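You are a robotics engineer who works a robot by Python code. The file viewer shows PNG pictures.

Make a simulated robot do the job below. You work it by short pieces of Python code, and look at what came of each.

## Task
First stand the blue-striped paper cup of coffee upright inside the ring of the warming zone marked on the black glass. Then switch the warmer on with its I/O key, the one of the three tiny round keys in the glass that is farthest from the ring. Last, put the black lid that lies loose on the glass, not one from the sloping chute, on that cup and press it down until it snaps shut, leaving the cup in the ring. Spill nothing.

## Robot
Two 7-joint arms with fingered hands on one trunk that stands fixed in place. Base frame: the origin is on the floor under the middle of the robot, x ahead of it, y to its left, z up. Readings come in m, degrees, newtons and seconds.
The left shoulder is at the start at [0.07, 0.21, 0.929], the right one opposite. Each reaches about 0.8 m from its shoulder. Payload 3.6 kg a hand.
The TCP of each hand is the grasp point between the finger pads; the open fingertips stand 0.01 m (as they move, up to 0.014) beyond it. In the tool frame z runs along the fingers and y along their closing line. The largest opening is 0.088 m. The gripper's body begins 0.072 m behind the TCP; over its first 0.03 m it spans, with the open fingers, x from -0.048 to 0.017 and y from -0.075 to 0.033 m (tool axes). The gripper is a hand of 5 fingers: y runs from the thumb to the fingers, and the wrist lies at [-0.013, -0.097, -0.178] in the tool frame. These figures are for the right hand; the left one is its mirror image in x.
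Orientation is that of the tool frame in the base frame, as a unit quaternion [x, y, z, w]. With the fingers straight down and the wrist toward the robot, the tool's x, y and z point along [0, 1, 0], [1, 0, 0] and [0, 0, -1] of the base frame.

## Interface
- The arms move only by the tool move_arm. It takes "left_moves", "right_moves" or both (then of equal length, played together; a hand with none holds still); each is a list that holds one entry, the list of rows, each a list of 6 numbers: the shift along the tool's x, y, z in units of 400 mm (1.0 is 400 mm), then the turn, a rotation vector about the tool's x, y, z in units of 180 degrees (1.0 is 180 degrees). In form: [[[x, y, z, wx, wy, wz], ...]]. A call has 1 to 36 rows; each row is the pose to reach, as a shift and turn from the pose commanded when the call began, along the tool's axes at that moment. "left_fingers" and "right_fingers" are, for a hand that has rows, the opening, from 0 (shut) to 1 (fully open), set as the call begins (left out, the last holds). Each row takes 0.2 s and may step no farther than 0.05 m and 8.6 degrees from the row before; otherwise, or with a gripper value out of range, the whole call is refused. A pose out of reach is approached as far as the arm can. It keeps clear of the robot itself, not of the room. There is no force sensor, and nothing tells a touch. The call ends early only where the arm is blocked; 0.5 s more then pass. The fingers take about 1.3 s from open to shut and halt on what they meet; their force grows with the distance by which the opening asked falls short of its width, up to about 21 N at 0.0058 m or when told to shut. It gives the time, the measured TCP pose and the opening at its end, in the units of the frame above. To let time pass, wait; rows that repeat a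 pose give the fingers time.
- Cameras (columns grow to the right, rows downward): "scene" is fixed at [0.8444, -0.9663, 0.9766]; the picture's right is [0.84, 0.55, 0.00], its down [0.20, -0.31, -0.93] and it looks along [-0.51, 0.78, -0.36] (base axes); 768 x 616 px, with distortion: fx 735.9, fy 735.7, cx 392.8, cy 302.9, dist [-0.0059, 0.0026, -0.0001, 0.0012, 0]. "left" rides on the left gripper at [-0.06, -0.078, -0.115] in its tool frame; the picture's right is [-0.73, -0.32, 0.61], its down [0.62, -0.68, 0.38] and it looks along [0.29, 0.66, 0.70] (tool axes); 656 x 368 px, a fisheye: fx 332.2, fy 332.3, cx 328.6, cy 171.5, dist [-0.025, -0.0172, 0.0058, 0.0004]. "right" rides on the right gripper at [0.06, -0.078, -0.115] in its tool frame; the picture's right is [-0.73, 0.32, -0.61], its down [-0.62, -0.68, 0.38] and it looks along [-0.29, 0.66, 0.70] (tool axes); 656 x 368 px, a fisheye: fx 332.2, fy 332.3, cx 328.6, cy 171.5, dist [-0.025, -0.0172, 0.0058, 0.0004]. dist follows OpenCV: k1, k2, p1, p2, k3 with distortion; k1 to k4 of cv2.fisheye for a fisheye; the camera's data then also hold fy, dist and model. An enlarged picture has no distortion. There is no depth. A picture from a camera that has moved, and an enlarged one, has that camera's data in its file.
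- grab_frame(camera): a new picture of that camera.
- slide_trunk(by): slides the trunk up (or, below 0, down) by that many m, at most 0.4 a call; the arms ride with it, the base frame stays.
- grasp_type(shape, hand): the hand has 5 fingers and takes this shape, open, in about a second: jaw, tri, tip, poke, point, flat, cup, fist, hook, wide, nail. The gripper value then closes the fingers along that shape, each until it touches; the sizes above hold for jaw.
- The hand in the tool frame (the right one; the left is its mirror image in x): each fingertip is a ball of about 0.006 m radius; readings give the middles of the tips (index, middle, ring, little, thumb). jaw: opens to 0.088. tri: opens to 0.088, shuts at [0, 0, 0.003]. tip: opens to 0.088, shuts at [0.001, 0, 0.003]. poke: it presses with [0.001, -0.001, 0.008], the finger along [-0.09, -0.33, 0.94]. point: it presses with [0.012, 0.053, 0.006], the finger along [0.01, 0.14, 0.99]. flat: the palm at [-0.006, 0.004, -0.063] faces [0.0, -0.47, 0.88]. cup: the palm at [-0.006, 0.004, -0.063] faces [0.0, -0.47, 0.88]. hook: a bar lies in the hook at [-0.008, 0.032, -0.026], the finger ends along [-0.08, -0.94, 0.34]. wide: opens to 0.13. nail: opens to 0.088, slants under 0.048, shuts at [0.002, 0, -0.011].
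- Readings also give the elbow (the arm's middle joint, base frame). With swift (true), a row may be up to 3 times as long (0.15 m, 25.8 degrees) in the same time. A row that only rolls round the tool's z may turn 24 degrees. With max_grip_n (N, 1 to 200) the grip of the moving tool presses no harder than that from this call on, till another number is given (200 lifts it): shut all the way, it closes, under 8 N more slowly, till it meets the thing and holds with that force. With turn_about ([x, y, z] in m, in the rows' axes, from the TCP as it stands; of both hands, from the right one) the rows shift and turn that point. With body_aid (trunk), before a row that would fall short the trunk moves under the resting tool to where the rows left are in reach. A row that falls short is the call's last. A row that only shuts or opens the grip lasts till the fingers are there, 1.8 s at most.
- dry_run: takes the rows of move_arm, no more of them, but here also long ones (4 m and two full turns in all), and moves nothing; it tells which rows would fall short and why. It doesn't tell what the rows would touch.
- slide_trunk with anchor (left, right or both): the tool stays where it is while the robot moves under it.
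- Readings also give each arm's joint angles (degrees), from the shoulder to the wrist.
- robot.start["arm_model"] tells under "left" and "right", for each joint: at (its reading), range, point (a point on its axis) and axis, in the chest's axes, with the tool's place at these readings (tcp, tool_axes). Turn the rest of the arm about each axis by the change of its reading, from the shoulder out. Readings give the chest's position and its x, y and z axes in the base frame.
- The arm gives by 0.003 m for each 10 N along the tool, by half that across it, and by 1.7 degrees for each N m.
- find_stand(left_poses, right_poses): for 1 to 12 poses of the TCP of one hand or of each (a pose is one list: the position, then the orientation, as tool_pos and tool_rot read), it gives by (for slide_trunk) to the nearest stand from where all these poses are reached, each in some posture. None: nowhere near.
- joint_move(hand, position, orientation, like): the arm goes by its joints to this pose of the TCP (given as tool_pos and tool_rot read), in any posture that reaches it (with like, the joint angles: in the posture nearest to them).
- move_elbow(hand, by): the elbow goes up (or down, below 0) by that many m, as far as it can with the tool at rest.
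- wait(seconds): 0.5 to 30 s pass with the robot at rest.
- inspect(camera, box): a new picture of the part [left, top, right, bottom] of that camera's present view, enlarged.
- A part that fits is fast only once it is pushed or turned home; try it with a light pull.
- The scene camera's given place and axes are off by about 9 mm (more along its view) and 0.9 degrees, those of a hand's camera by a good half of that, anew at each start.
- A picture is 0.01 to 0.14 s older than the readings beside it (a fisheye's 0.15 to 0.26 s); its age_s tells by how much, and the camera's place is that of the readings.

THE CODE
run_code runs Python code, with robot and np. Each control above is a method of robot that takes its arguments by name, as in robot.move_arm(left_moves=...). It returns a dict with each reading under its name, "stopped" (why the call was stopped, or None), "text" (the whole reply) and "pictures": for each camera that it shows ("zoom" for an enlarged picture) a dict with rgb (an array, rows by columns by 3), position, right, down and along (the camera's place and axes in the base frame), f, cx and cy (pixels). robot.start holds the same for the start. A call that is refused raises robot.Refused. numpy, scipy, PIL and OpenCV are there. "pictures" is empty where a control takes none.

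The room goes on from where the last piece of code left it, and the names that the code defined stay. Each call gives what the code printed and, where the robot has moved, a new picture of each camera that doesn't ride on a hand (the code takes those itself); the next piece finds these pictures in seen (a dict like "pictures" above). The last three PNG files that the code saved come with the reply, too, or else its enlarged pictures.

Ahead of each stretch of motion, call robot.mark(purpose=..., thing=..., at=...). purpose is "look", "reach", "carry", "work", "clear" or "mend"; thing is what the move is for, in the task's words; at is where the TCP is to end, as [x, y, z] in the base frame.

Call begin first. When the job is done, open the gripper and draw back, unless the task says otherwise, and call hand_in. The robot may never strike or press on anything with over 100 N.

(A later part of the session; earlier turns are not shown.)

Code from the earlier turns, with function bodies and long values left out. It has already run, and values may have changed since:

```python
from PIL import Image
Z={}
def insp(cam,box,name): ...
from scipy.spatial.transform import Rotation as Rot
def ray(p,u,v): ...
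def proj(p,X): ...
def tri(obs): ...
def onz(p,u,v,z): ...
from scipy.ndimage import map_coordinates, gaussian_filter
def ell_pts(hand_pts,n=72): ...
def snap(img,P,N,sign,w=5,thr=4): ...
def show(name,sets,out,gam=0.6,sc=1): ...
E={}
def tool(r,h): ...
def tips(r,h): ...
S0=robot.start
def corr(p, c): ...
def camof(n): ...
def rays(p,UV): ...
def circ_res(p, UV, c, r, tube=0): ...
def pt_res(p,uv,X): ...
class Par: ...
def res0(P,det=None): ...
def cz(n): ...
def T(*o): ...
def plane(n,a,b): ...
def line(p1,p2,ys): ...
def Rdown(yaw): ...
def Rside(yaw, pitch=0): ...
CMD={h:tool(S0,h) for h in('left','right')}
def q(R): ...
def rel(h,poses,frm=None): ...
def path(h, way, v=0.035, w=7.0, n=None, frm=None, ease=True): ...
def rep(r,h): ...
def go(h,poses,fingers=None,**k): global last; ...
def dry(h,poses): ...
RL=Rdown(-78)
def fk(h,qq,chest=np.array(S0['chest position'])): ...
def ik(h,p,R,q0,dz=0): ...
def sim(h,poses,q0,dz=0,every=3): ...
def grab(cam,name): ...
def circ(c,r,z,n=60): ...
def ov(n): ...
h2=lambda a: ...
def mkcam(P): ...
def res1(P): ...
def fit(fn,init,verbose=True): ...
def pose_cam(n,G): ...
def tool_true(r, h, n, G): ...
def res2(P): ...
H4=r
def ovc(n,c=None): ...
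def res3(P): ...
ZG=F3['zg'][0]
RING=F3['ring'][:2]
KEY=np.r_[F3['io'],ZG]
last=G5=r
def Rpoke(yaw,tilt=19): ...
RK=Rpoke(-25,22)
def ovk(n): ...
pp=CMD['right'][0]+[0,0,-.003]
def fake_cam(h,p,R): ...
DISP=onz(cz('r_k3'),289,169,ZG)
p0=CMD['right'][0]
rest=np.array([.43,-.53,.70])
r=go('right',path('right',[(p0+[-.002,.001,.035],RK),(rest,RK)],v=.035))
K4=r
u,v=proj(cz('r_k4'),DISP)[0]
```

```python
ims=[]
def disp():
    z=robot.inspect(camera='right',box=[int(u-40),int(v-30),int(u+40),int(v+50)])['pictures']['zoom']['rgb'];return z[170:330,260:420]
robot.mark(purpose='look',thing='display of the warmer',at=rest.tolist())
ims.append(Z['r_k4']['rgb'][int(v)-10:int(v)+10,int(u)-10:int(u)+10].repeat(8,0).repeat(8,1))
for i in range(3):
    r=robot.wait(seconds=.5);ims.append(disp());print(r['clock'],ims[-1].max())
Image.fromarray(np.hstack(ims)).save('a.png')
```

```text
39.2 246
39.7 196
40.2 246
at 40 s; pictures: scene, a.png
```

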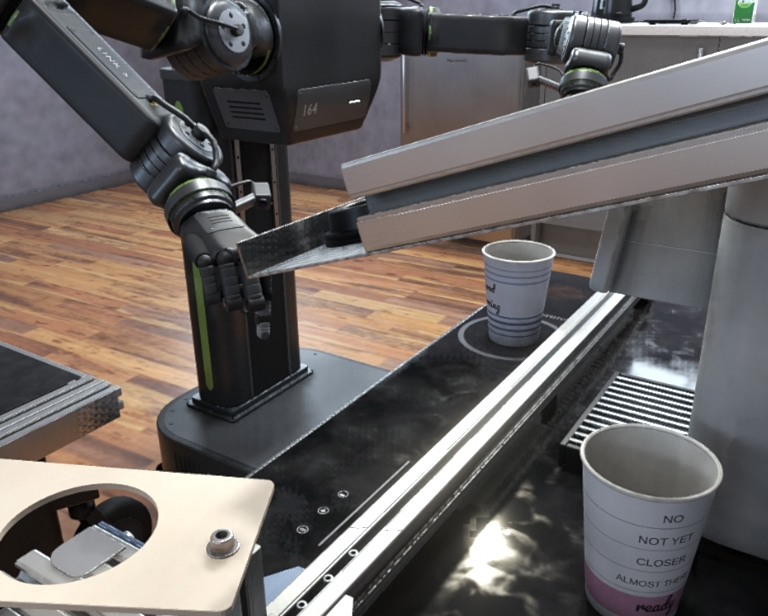

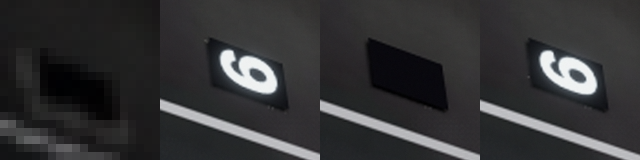

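```python
H7=r
E['rim_l5']=snap(Z['l_cup5']['rgb'],*ell_pts(h2([(92,720),(140,520),(260,350),(420,220),(590,175),(700,215),(753,360),(715,540),(580,745),(400,870),(250,900),(140,855)]),90),-1,w=3)
E['rim_s5']=snap(Z['s_cup5b']['rgb'],*ell_pts(h2([(408,240),(480,180),(720,141),(980,175),(1104,265),(1020,330),(780,362),(520,322)]),90),-1,w=3)
E['rim_r5']=h2([(222,1075),(258,950),(325,803),(440,620),(590,418),(720,270),(830,168),(930,115),(984,165),(968,260),(880,440),(720,695),(600,850),(460,1005),(350,1095),(270,1127)])
def rimres(P):
    return {n:circ_res(cz(n),E[k],P['c'],.044-.0015,.0015)/.0005 for k,n in[('rim_l5','l_cup5'),('rim_s5','s_cup5b'),('rim_r5','r_cup5')]}
G=fit(rimres,dict(c=np.r_[RING,ZG+.1131]));RIM=G['c']
for k,n in[('rim_l5','l_cup5'),('rim_s5','s_cup5b'),('rim_r5','r_cup5')]:
    print(n,fit(lambda P:{n:circ_res(cz(n),E[k],P['c'],.0425,.0015)/.0005},dict(c=RIM),False)['c'],len(E[k]))
# lid in hand
def tcirc_res(p,UV,c,Rl,r):
    q=dict(p);q['position']=Rl.T@(np.array(p['position'])-c)
    for k in('right','down','along'): q[k]=Rl.T@np.array(p[k])
    return circ_res(q,UV,np.zeros(3),r)
def lidfit(n,base,top,c0,tilt=True):
    p=cz(n)
    def f(P):
        Rl=Rot.from_rotvec(np.r_[P['t'],0]).as_matrix()
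        return dict(b=tcirc_res(p,base,P['c'],Rl,.047)/.0002,t=tcirc_res(p,top,P['c']+Rl[:,2]*.0188,Rl,.0401)/.0002,pr=P['t']/(.05 if tilt else 1e-5))
    return fit(f,dict(c=c0,t=np.zeros(2)))
b4=h2([(858,345),(920,460),(945,610),(928,740),(880,860),(810,955),(752,1008),(580,1078)])
t4=h2([(248,470),(320,360),(420,275),(560,236),(650,257),(735,335),(780,440),(791,540),(770,685),(720,795),(665,872)])
b7=h2([(858,350),(918,465),(944,612),(927,742),(878,862),(808,958),(745,1015),(575,1077)])
t7=h2([(248,474),(320,364),(420,278),(560,239),(650,260),(735,338),(779,440),(789,540),(768,685),(718,795),(660,878)])
for n,b,t,rr in[('l_lid4',b4,t4,H4),('l_lid7',b7,t7,K4)]:
    p,M=tool(rr,'left');g=lidfit(n,b,t,p+[.004,0,-.015]);print(n,'in tool',M.T@(g['c']-p),'tilt',np.degrees(g['t']))
a=show('l_cup5',[E['rim_l5']],None,1);b=show('s_cup5b',[E['rim_s5']],None,1);Image.fromarray(np.hstack([a[:614],b])).save('a.png')
```

```text
c [ 0.5209 -0.1662  0.694 ] [0.0001 0.0001 0.0001]
{'l_cup5': (0.36, 1.5), 's_cup5b': (0.58, 3.0), 'r_cup5': (2.98, 3.4)}
l_cup5 [ 0.5215 -0.1668  0.6936] 64
s_cup5b [ 0.5171 -0.1585  0.6915] 67
r_cup5 [ 0.5214 -0.166   0.6922] 16
c [ 0.5192 -0.2059  0.5796] [0.0002 0.0002 0.0003]
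t [ 0.0214 -0.0043] [0.0063 0.0057]
{'b': (0.43, 0.9), 't': (0.13, 0.8), 'pr': (0.26, 0.4)}
l_lid4 in tool [ 0.0045 -0.0004  0.0175] tilt [ 1.2273 -0.2455]
c [ 0.5184 -0.0083  0.7273] [0.0002 0.0002 0.0003]
t [ 0.023 -0.007] [0.0059 0.0057]
{'b': (0.13, 1.6), 't': (0.31, 0.8), 'pr': (0.3, 0.5)}
l_lid7 in tool [ 0.007  -0.      0.0179] tilt [ 1.3181 -0.4016]
at 40 s; pictures: a.png
```

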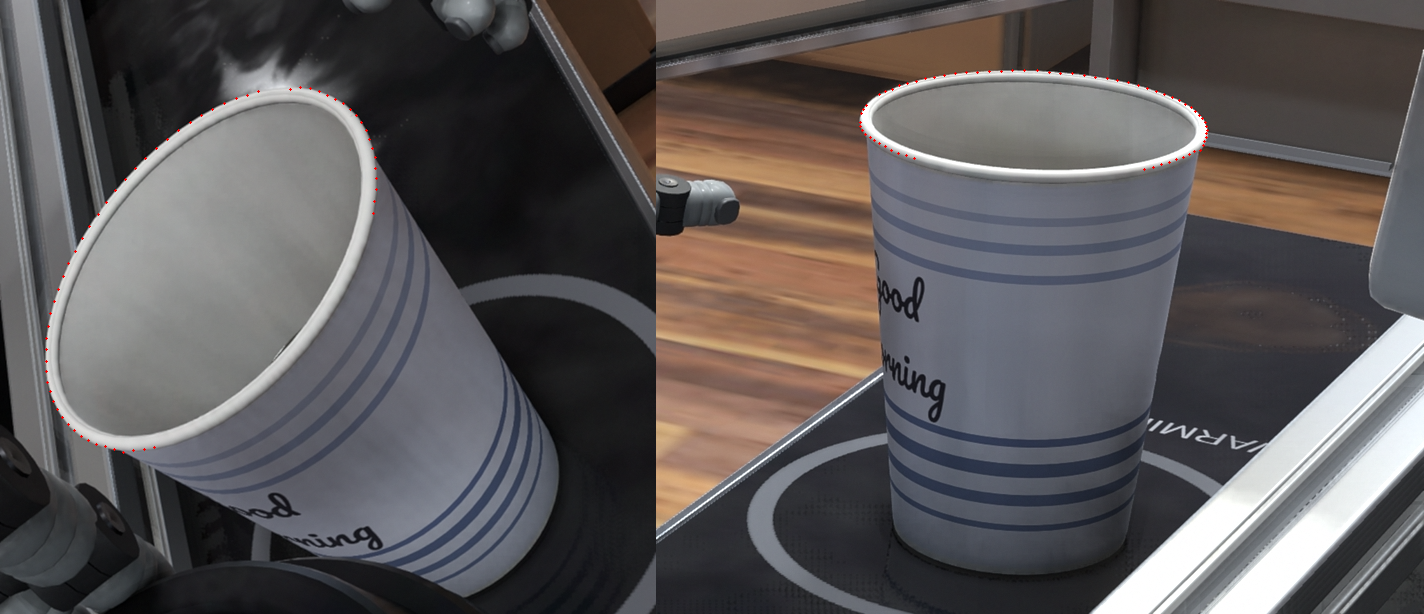

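```python
OFF=np.array([.0035,.0013,-.0162])
ph=np.r_[RIM[:2],.7025]-OFF+[.0015,0,0]
robot.mark(purpose='carry',thing='black lid, onto the cup',at=(ph-[0,0,.012]).tolist())
r=go('left',path('left',[(ph+[0,.025,.016],RL),(ph,RL)],v=.028));H8=r
def ovl(n,c=None):
    p=cz(n);c=RIM if c is None else c;t=tool(last,'left')[0]+OFF
    return [proj(p,circ(c,.044,c[2])),proj(p,circ(t,.047,t[2]))]
insp('left',[240,110,470,368],'l_lid8');show('l_lid8',ovl('l_lid8'),'a.png',.6,2)
insp('scene',[455,190,585,295],'s_lid8');show('s_lid8',ovl('s_lid8'),'b.png',.6,2);
```

```text
left t 42.3 stopped None pos [ 0.518  -0.1659  0.72  ] err [-0.0009  0.0016  0.0013] rot err [-0.01  0.11  0.17] w 0.0732 q [84.5, 2.4, -89.4, 71.4, 91.4, -52.0, -11.3] elbow [0.3721, 0.194, 0.9127] chest [0.0022, -0.0025, 0.9384]
l_lid8 {'position': [0.4446, -0.1025, 0.8357], 'right': [-0.7783, 0.1643, -0.6061], 'down': [0.4673, 0.7961, -0.3844], 'along': [0.4194, -0.5824, -0.6964], 'f': 694.3, 'cx': 252.3, 'cy': 139.4, 'age_s': 0.21} (656, 656, 3)
s_lid8 {'position': [0.8444, -0.9663, 0.9766], 'right': [0.8372, 0.5468, 0.0], 'down': [0.1996, -0.3056, -0.931], 'along': [-0.5091, 0.7795, -0.365], 'f': 4306.0, 'cx': -359.9, 'cy': 660.7, 'age_s': 0.086} (614, 768, 3)
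at 42 s; pictures: scene, a.png, s_lid8.png, b.png
```

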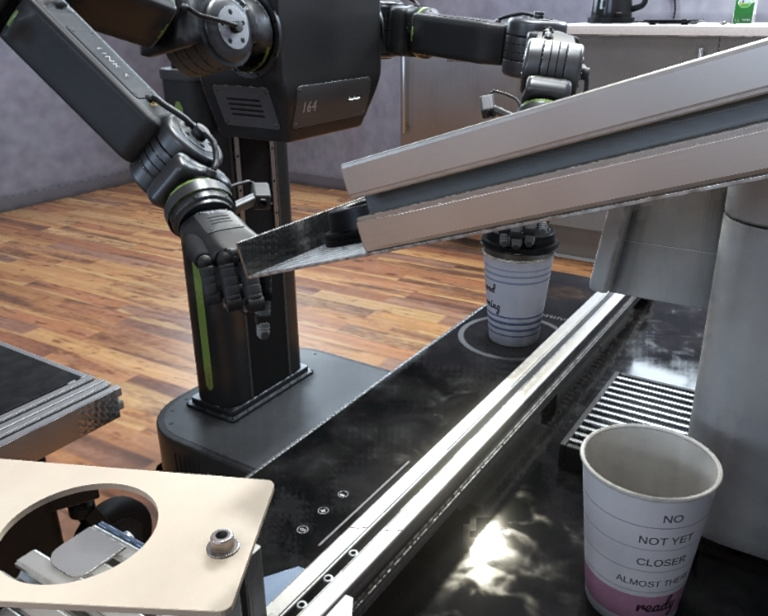

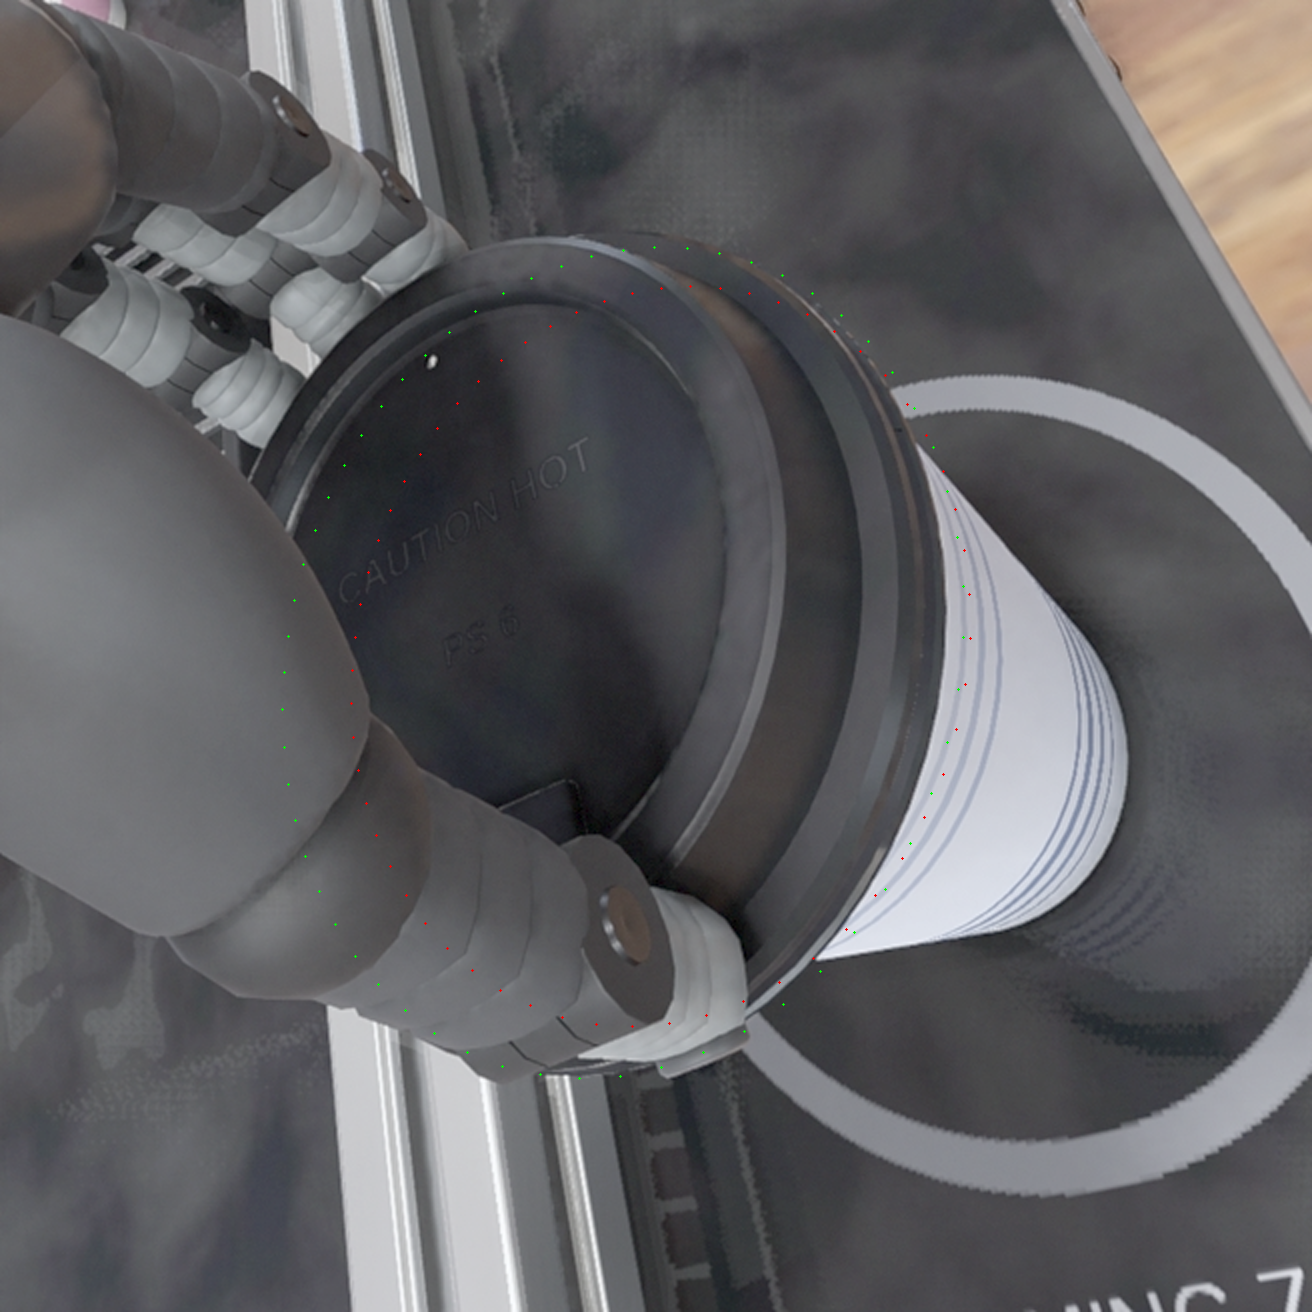

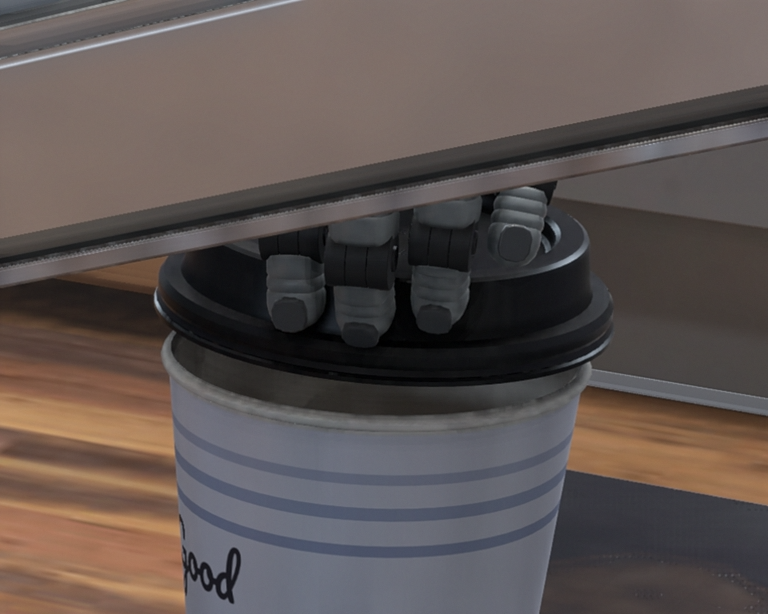

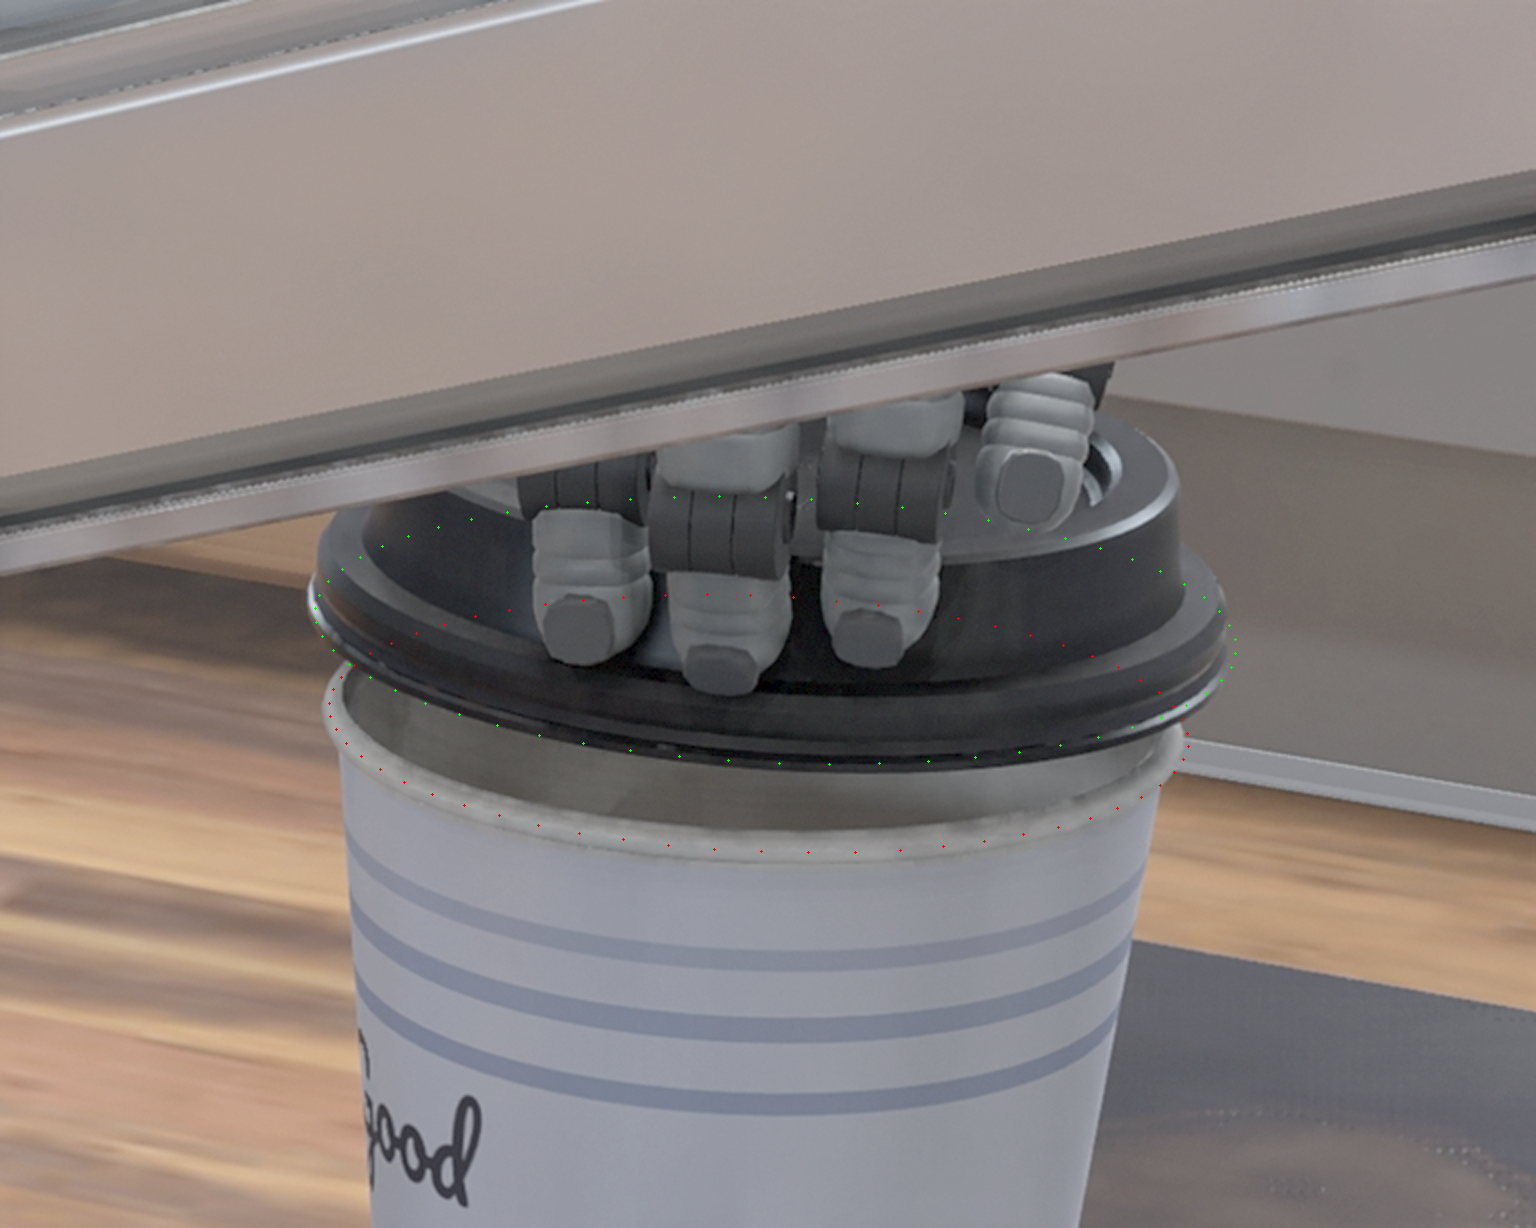

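```python
b8=h2([(858,345),(920,460),(946,610),(929,742),(880,862),(812,957),(750,1015),(575,1076)])
t8=h2([(252,474),(322,364),(420,278),(560,237),(650,258),(735,338),(778,440),(788,540),(768,685),(718,795),(672,866)])
ring8=h2([(897,386),(1000,375),(1120,395),(1220,445),(1305,525),(745,1048),(830,1128),(940,1180),(1060,1196),(1190,1168),(1305,1092)])
base8=h2([(1112,680),(1127,760),(1113,840),(1075,890),(1030,920)])
sil8=h2([(925,450),(1000,540),(1060,610),(820,960),(900,946),(980,933)])
sb8=h2([(307,600),(340,655),(420,700),(560,745),(700,766),(840,772),(1000,763),(1120,742),(1200,708),(1228,650)])
srim8=h2([(322,705),(338,752),(420,800),(560,842),(700,861),(840,866),(1000,853),(1100,828),(1165,785),(1184,745)])
def sil_res(p,UV,c,z0,r0,r1):
    o,D=rays(p,UV);zs=np.linspace(0,.113,227);out=[]
    for d in D:
        X=o+np.outer((z0+zs-o[2])/d[2],d);out.append(np.min(np.linalg.norm(X[:,:2]-c,axis=1)-(r0+(r1-r0)*zs/.113)))
    return np.array(out)
def jf(P):
    pl_=corr(cz('l_lid8'),P['cam']);ps=cz('s_lid8');cup=P['cup'];L=P['lid'];R={}
    R['pr']=P['cam']/np.r_[[.002]*3,[np.radians(.25)]*3]
    R['ring']=circ_res(pl_,ring8,np.r_[RING,ZG],.0688)/.0004
    R['base']=circ_res(pl_,base8,np.r_[cup,ZG],.0312)/.0004
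    R['sil']=sil_res(pl_,sil8,cup,ZG,.0312,P['r1'][0])/.0003
    R['lb']=circ_res(pl_,b8,L,.047)/.0003;R['lt']=circ_res(pl_,t8,L+[0,0,.0188],.0401)/.0003
    R['sb']=circ_res(ps,sb8,L+P['so'],.047)/.0003
    R['sr']=circ_res(ps,srim8,np.r_[cup,ZG+.1131]+P['so'],.0425,.0015)/.0002
    R['so']=P['so']/.0007
    R['rim5']=(cup-RIM[:2])/.001
    R['sil5']=sil_res(cz('l_cup5'),h2([(757,325),(850,470),(1000,705),(250,905),(400,985),(600,1090)]),RIM[:2],ZG,.0312,P['r1'][0])/.001
    return R
J=fit(jf,dict(cam=np.zeros(6),cup=RIM[:2],lid=np.r_[RIM[:2],.703],r1=.042,so=np.zeros(3)))
print('lid - cup',J['lid']-np.r_[J['cup'],ZG+.1131])
```

```text
cam [ 0.0025  0.0013 -0.0007  0.0019 -0.0036 -0.0003] [0.0011 0.001  0.0005 0.0038 0.0042 0.0038]
cup [ 0.5218 -0.1675] [0.0004 0.0003]
lid [ 0.5217 -0.1638  0.7028] [0.0006 0.0006 0.0002]
r1 [0.043] [0.0004]
so [-0.0007 -0.0004 -0.    ] [0.0005 0.0007 0.0003]
{'pr': (0.55, 1.3), 'ring': (0.26, 1.9), 'base': (0.12, 0.8), 'sil': (0.39, 0.9), 'lb': (0.25, 0.7), 'lt': (0.86, 1.7), 'sb': (1.36, 3.3), 'sr': (0.71, 1.5), 'so': (0.58, 1.0), 'rim5': (1.08, 1.3), 'sil5': (0.29, 0.7)}
lid - cup [-0.0001  0.0037  0.0087]
at 42 s; pictures: none, as the robot has not moved
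```

```python
insp('left',[370,170,450,320],'l_lid8z')
def ridge(img,P,N,w=4):
    g=gaussian_filter(img.astype(float)[:,:,0],1.0);s=np.arange(-w,w+.01,.25);out=[]
    for p,n in zip(P,N):
        qq=p+s[:,None]*n
        if qq.min()<2 or qq[:,0].max()>img.shape[1]-3 or qq[:,1].max()>img.shape[0]-3: continue
        v=map_coordinates(g,[qq[:,1],qq[:,0]],order=1);b=(v[0]+v[-1])/2;wt=np.clip(b-v-3,0,None)
        if b>90 and wt.max()>6 and abs(v[0]-v[-1])<15: out.append((qq*wt[:,None]).sum(0)/wt.sum())
    return np.array(out)
pl_=corr(cz('l_lid8z'),J['cam'])
sets=[proj(pl_,circ(J['cup'],.0312+(J['r1'][0]-.0312)*(h/.113),ZG+h,120)) for h in(.1014,.0943,.0867,0)]+[proj(pl_,circ(J['lid'],.047,J['lid'][2],120))]
show('l_lid8z',sets,'a.png',.9,2);
```

```text
l_lid8z {'position': [0.4446, -0.1025, 0.8357], 'right': [-0.7783, 0.1643, -0.6061], 'down': [0.4673, 0.7961, -0.3844], 'along': [0.4194, -0.5824, -0.6964], 'f': 1272.4, 'cx': -17.5, 'cy': 6.1, 'age_s': 0.21} (656, 656, 3)
at 42 s; pictures: l_lid8z.png, a.png
```

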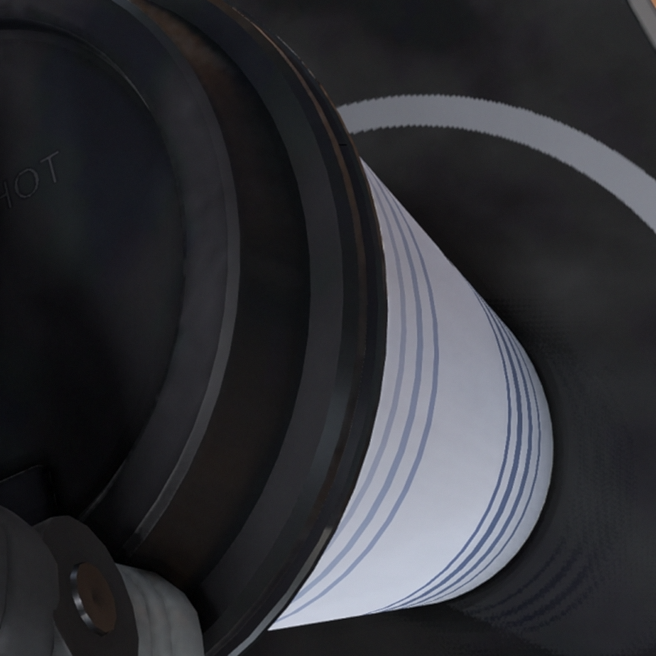

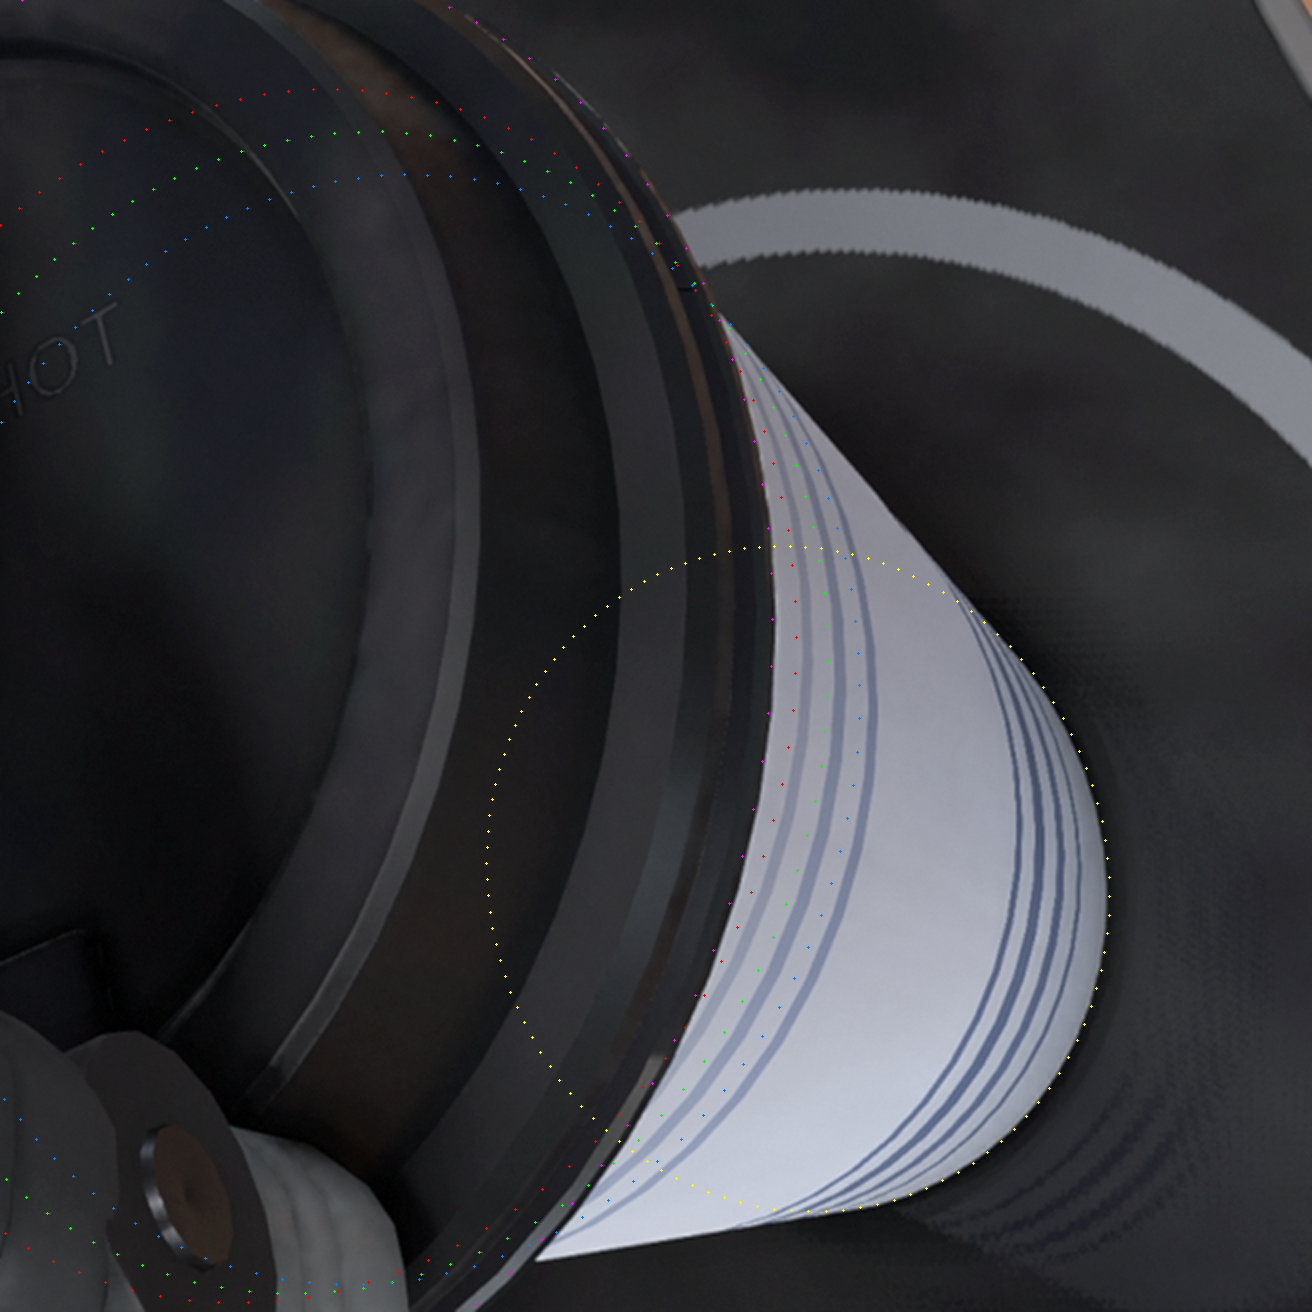

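```python
stL=[h2(x) for x in([(775,440),(797,530),(807,640),(801,740),(782,840),(745,945),(700,1025)],[(790,425),(820,520),(838,620),(838,720),(820,840),(780,950),(720,1055),(650,1145),(590,1200)],[(820,460),(855,560),(872,660),(870,760),(847,880),(795,1000),(730,1095),(650,1175),(570,1233)])]
stS=[h2(x) for x in([(380,858),(480,915),(620,948),(800,961),(950,950),(1070,918),(1130,878)],[(380,930),(480,984),(620,1017),(800,1030),(950,1018),(1060,988),(1118,950)],[(385,1008),(480,1058),(620,1091),(800,1104),(950,1091),(1050,1062),(1105,1025)])]
def refine(name,pts,w):
    N=np.gradient(pts,axis=0);N=np.c_[-N[:,1],N[:,0]];N/=np.linalg.norm(N,axis=1)[:,None]
    g=gaussian_filter(Z[name]['rgb'].astype(float)[:,:,0],1.0);s=np.arange(-w,w+.01,.25);out=[]
    for p,n in zip(pts,N):
        qq=p+s[:,None]*n;v=map_coordinates(g,[qq[:,1],qq[:,0]],order=1);wt=np.clip(np.linspace(v[0],v[-1],len(v))-v-2,0,None)
        out.append((qq*wt[:,None]).sum(0)/wt.sum() if wt.sum()>0 else p)
    return np.array(out)
stL=[refine('l_lid8z',x,5) for x in stL];stS=[refine('s_lid8',x,12) for x in stS]
b8z=h2([(560,72),(650,178),(720,315),(760,450),(775,620),(765,780),(735,910),(680,1045),(610,1160),(537,1258)])
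def jf2(P):
    R=jf(P);pz=corr(cz('l_lid8z'),P['cam']);ps=cz('s_lid8')
    for i in range(3):
        h=P['h'][i];r_=.0312+(P['r1'][0]-.0312)*h/.113
        R['sl%d'%i]=circ_res(pz,stL[i],np.r_[P['cup'],ZG+h],r_)/.0002
        R['ss%d'%i]=circ_res(ps,stS[i],np.r_[P['cup'],ZG+h]+P['so'],r_)/.0002
    R['lbz']=circ_res(pz,b8z,P['lid'],.047)/.0002
    R['lt']=R['lt']*.4
    return R
J2=fit(jf2,{**J,'h':[.1014,.0943,.0867]})
print('lid - cup',J2['lid']-np.r_[J2['cup'],ZG+.1131]);print(jf2(J2)['sb'])
```

```text
cam [ 0.0002  0.0005  0.0005 -0.0019  0.0065 -0.0007] [0.0007 0.0007 0.0005 0.0033 0.0031 0.0037]
cup [ 0.5216 -0.1675] [0.0004 0.0003]
lid [ 0.5223 -0.1645  0.7032] [0.0004 0.0004 0.0002]
r1 [0.0423] [0.0002]
so [-0.0008 -0.0003 -0.0001] [0.0005 0.0007 0.0003]
h [0.101  0.0934 0.0852] [0.0002 0.0002 0.0002]
{'pr': (0.26, 1.5), 'ring': (0.23, 1.4), 'base': (0.24, 1.2), 'sil': (0.39, 1.2), 'lb': (0.61, 1.0), 'lt': (0.82, 1.2), 'sb': (1.22, 3.7), 'sr': (0.73, 2.0), 'so': (0.42, 1.2), 'rim5': (0.97, 1.2), 'sil5': (0.29, 0.6), 'sl0': (0.2, 0.8), 'ss0': (0.14, 0.9), 'sl1': (0.17, 0.9), 'ss1': (0.11, 1.2), 'sl2': (0.09, 0.2), 'ss2': (0.09, 0.8), 'lbz': (0.52, 1.8)}
lid - cup [0.0007 0.003  0.009 ]
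[ 3.7159 -2.5112 -2.6916 -0.4971  0.2053  0.3049  0.5068  1.2804  1.1554
 -2.1116]
at 42 s; pictures: none, as the robot has not moved
```

```python
p0=CMD['left'][0];d=np.array([-.0004,-.0021,0])
robot.mark(purpose='carry',thing='black lid, onto the cup',at=(p0+d+[0,0,-.008]).tolist())
r=go('left',[(p0+d*f+[0,0,z],RL) for f,z in[(.8,-.003),(1,-.006),(1,-.008)]]);H9=r;print(r['left_fingertips'])
insp('left',[370,170,450,320],'l_lid9z');show('l_lid9z',[],'a.png',.9,2)
insp('scene',[455,190,585,295],'s_lid9');show('s_lid9',[],'b.png',.6,2);
```

```text
left t 43.6 stopped None pos [ 0.5168 -0.168   0.7127] err [-0.0017  0.0016  0.002 ] rot err [-0.01  0.11  0.17] w 0.0732 q [83.7, 2.1, -89.8, 71.1, 90.7, -51.3, -11.3] elbow [0.3757, 0.193, 0.9063] chest [0.0021, -0.0025, 0.9384]
[[-0.0049, 0.0446, 0.0037], [0.0089, 0.0456, 0.0029], [0.0225, 0.0413, 0.0003], [0.0363, 0.0405, -0.0117], [-0.0005, -0.0433, 0.0021]]
l_lid9z {'position': [0.4431, -0.1035, 0.8263], 'right': [-0.777, 0.1619, -0.6083], 'down': [0.4664, 0.797, -0.3837], 'along': [0.4226, -0.5819, -0.6948], 'f': 1272.4, 'cx': -17.5, 'cy': 6.1, 'age_s': 0.23} (656, 656, 3)
s_lid9 {'position': [0.8444, -0.9663, 0.9766], 'right': [0.8372, 0.5468, 0.0], 'down': [0.1996, -0.3056, -0.931], 'along': [-0.5091, 0.7795, -0.365], 'f': 4306.0, 'cx': -359.9, 'cy': 660.7, 'age_s': 0.107} (614, 768, 3)
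at 44 s; pictures: scene, a.png, s_lid9.png, b.png
```

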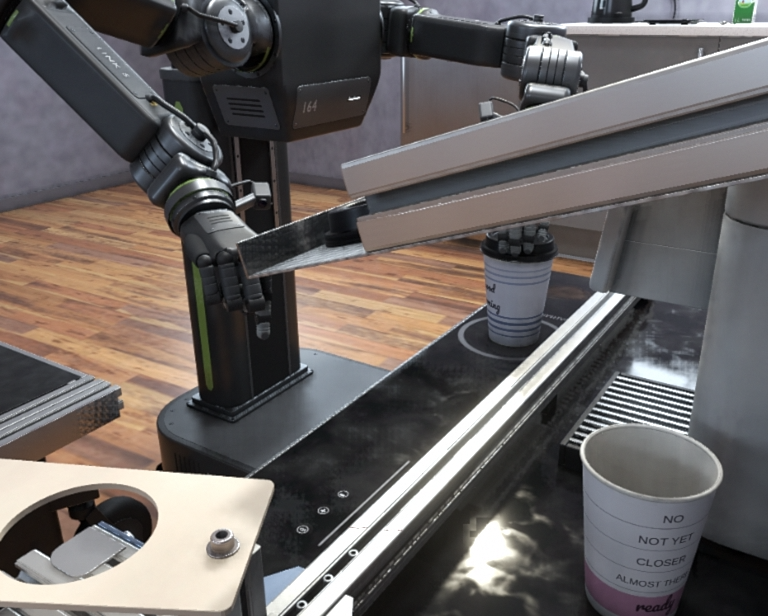

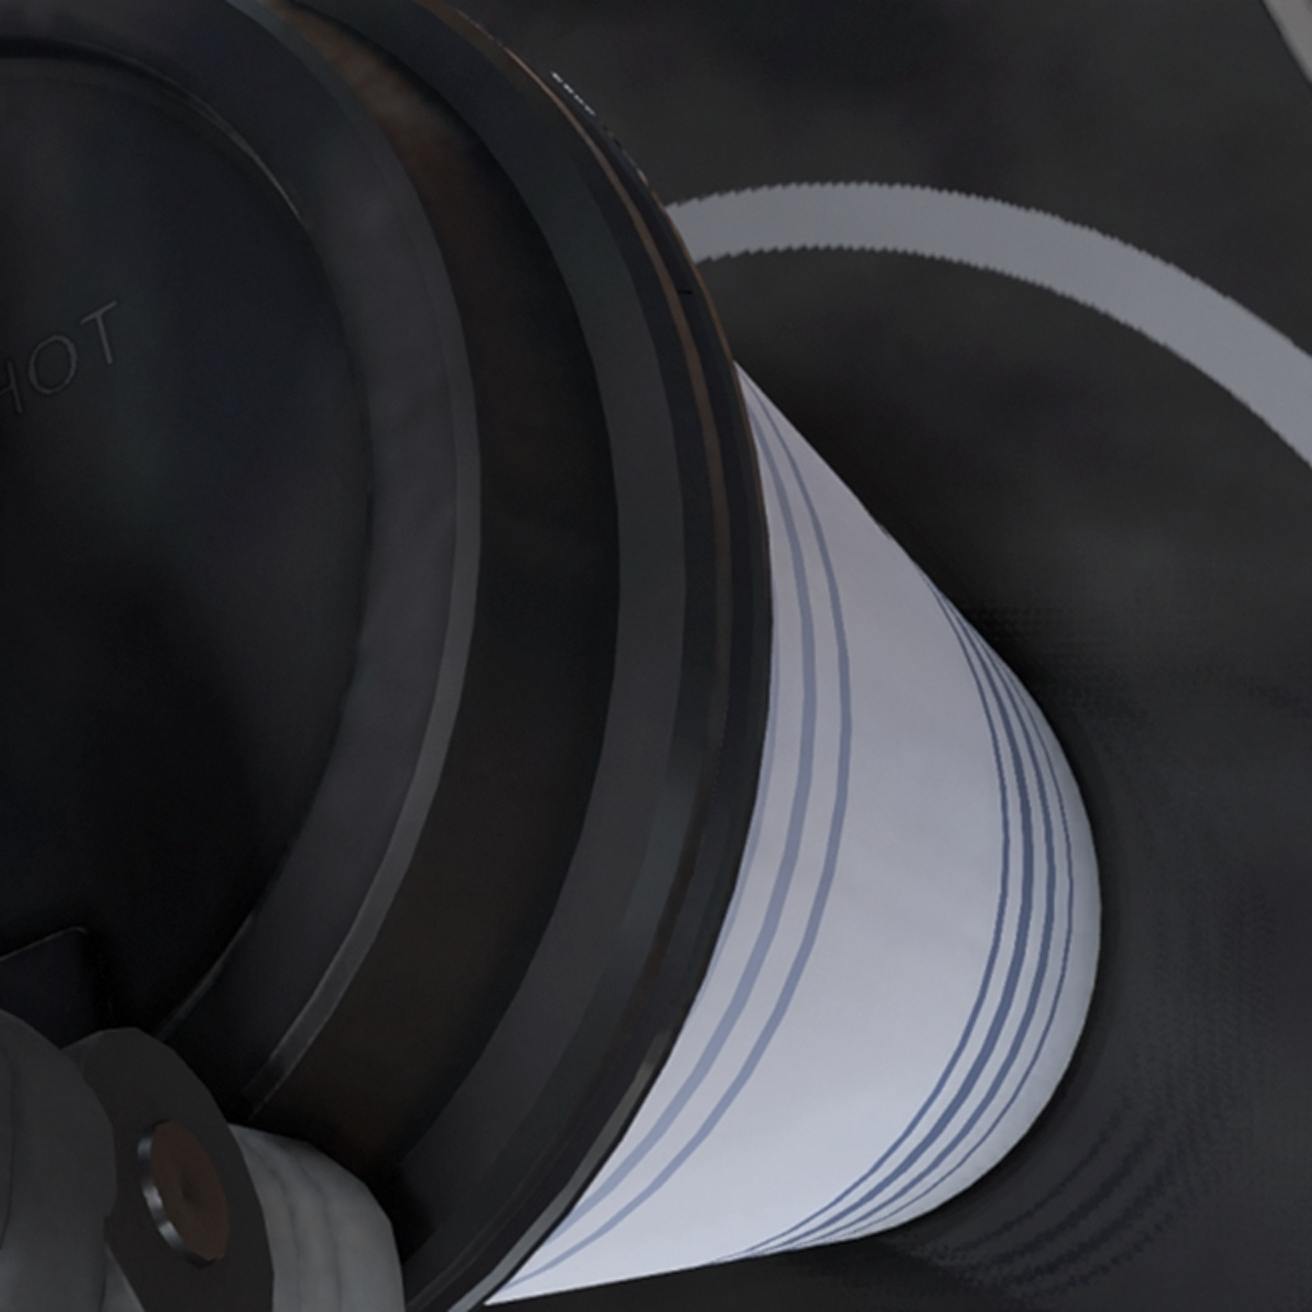

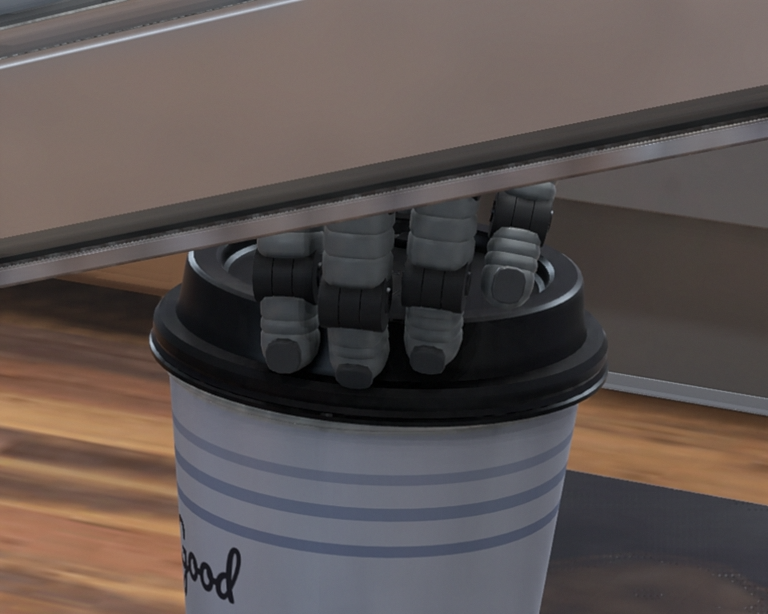

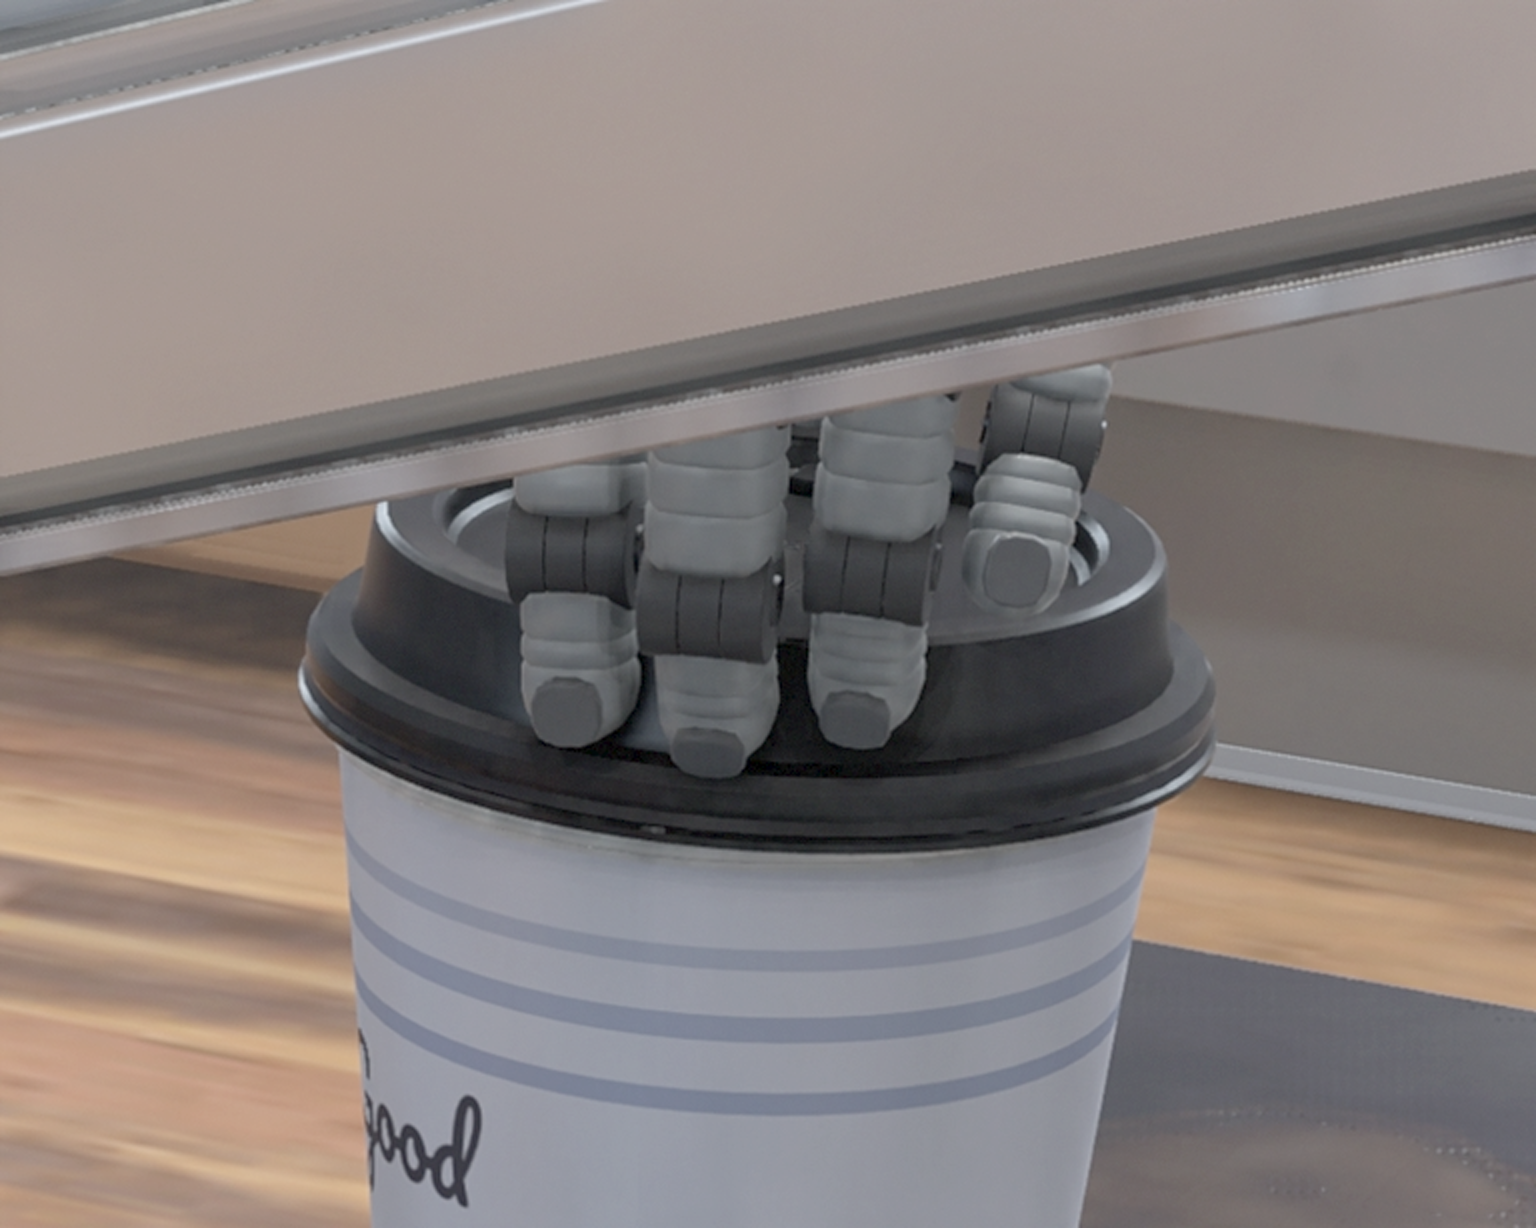

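```python
p0=CMD['left'][0];d=np.array([0,-.0003,0])
robot.mark(purpose='work',thing='black lid, pressed onto the cup',at=(p0+d+[0,0,-.007]).tolist())
r=go('left',[(p0+d+[0,0,z],RL) for z in(-.0025,-.005,-.007)]);H10=r;print(r['left_fingertips'])
insp('left',[240,110,470,368],'l_lid10');show('l_lid10',[],'a.png',.6,2)
insp('scene',[455,190,585,295],'s_lid10');show('s_lid10',[],'b.png',.6,2)
def edge(n,cols=(260,420,520)):
    g=gaussian_filter(Z[n]['rgb'].astype(float).mean(2),(0.7,2));o=[]
    for c in cols:
        v=g[370:470,c];i=np.where(v>35)[0];k=np.argmax(np.gradient(v)*(np.arange(100)>15));o.append(370+k)
    return o
for n in('s_lid9','s_lid10'): print(n,edge(n))
```

```text
left t 44.5 stopped None pos [ 0.5165 -0.1693  0.7099] err [-0.002   0.0006  0.0062] rot err [-0.09 -0.24  0.06] w 0.0732 q [83.2, 1.9, -89.9, 70.7, 90.4, -51.0, -11.6] elbow [0.3739, 0.1902, 0.9012] chest [0.0015, -0.0016, 0.9396]
[[-0.0049, 0.0446, 0.0037], [0.0093, 0.0459, 0.0031], [0.0225, 0.0413, 0.0003], [0.0363, 0.0405, -0.0117], [-0.0005, -0.0433, 0.0021]]
l_lid10 {'position': [0.4426, -0.1048, 0.8225], 'right': [-0.7762, 0.1635, -0.6088], 'down': [0.4683, 0.796, -0.3834], 'along': [0.422, -0.5828, -0.6945], 'f': 694.3, 'cx': 252.3, 'cy': 139.4, 'age_s': 0.217} (656, 656, 3)
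s_lid10 {'position': [0.8444, -0.9663, 0.9766], 'right': [0.8372, 0.5468, 0.0], 'down': [0.1996, -0.3056, -0.931], 'along': [-0.5091, 0.7795, -0.365], 'f': 4306.0, 'cx': -359.9, 'cy': 660.7, 'age_s': 0.093} (614, 768, 3)
s_lid9 [np.int64(408), np.int64(427), np.int64(419)]
s_lid10 [np.int64(423), np.int64(438), np.int64(428)]
at 45 s; pictures: scene, a.png, s_lid10.png, b.png
```

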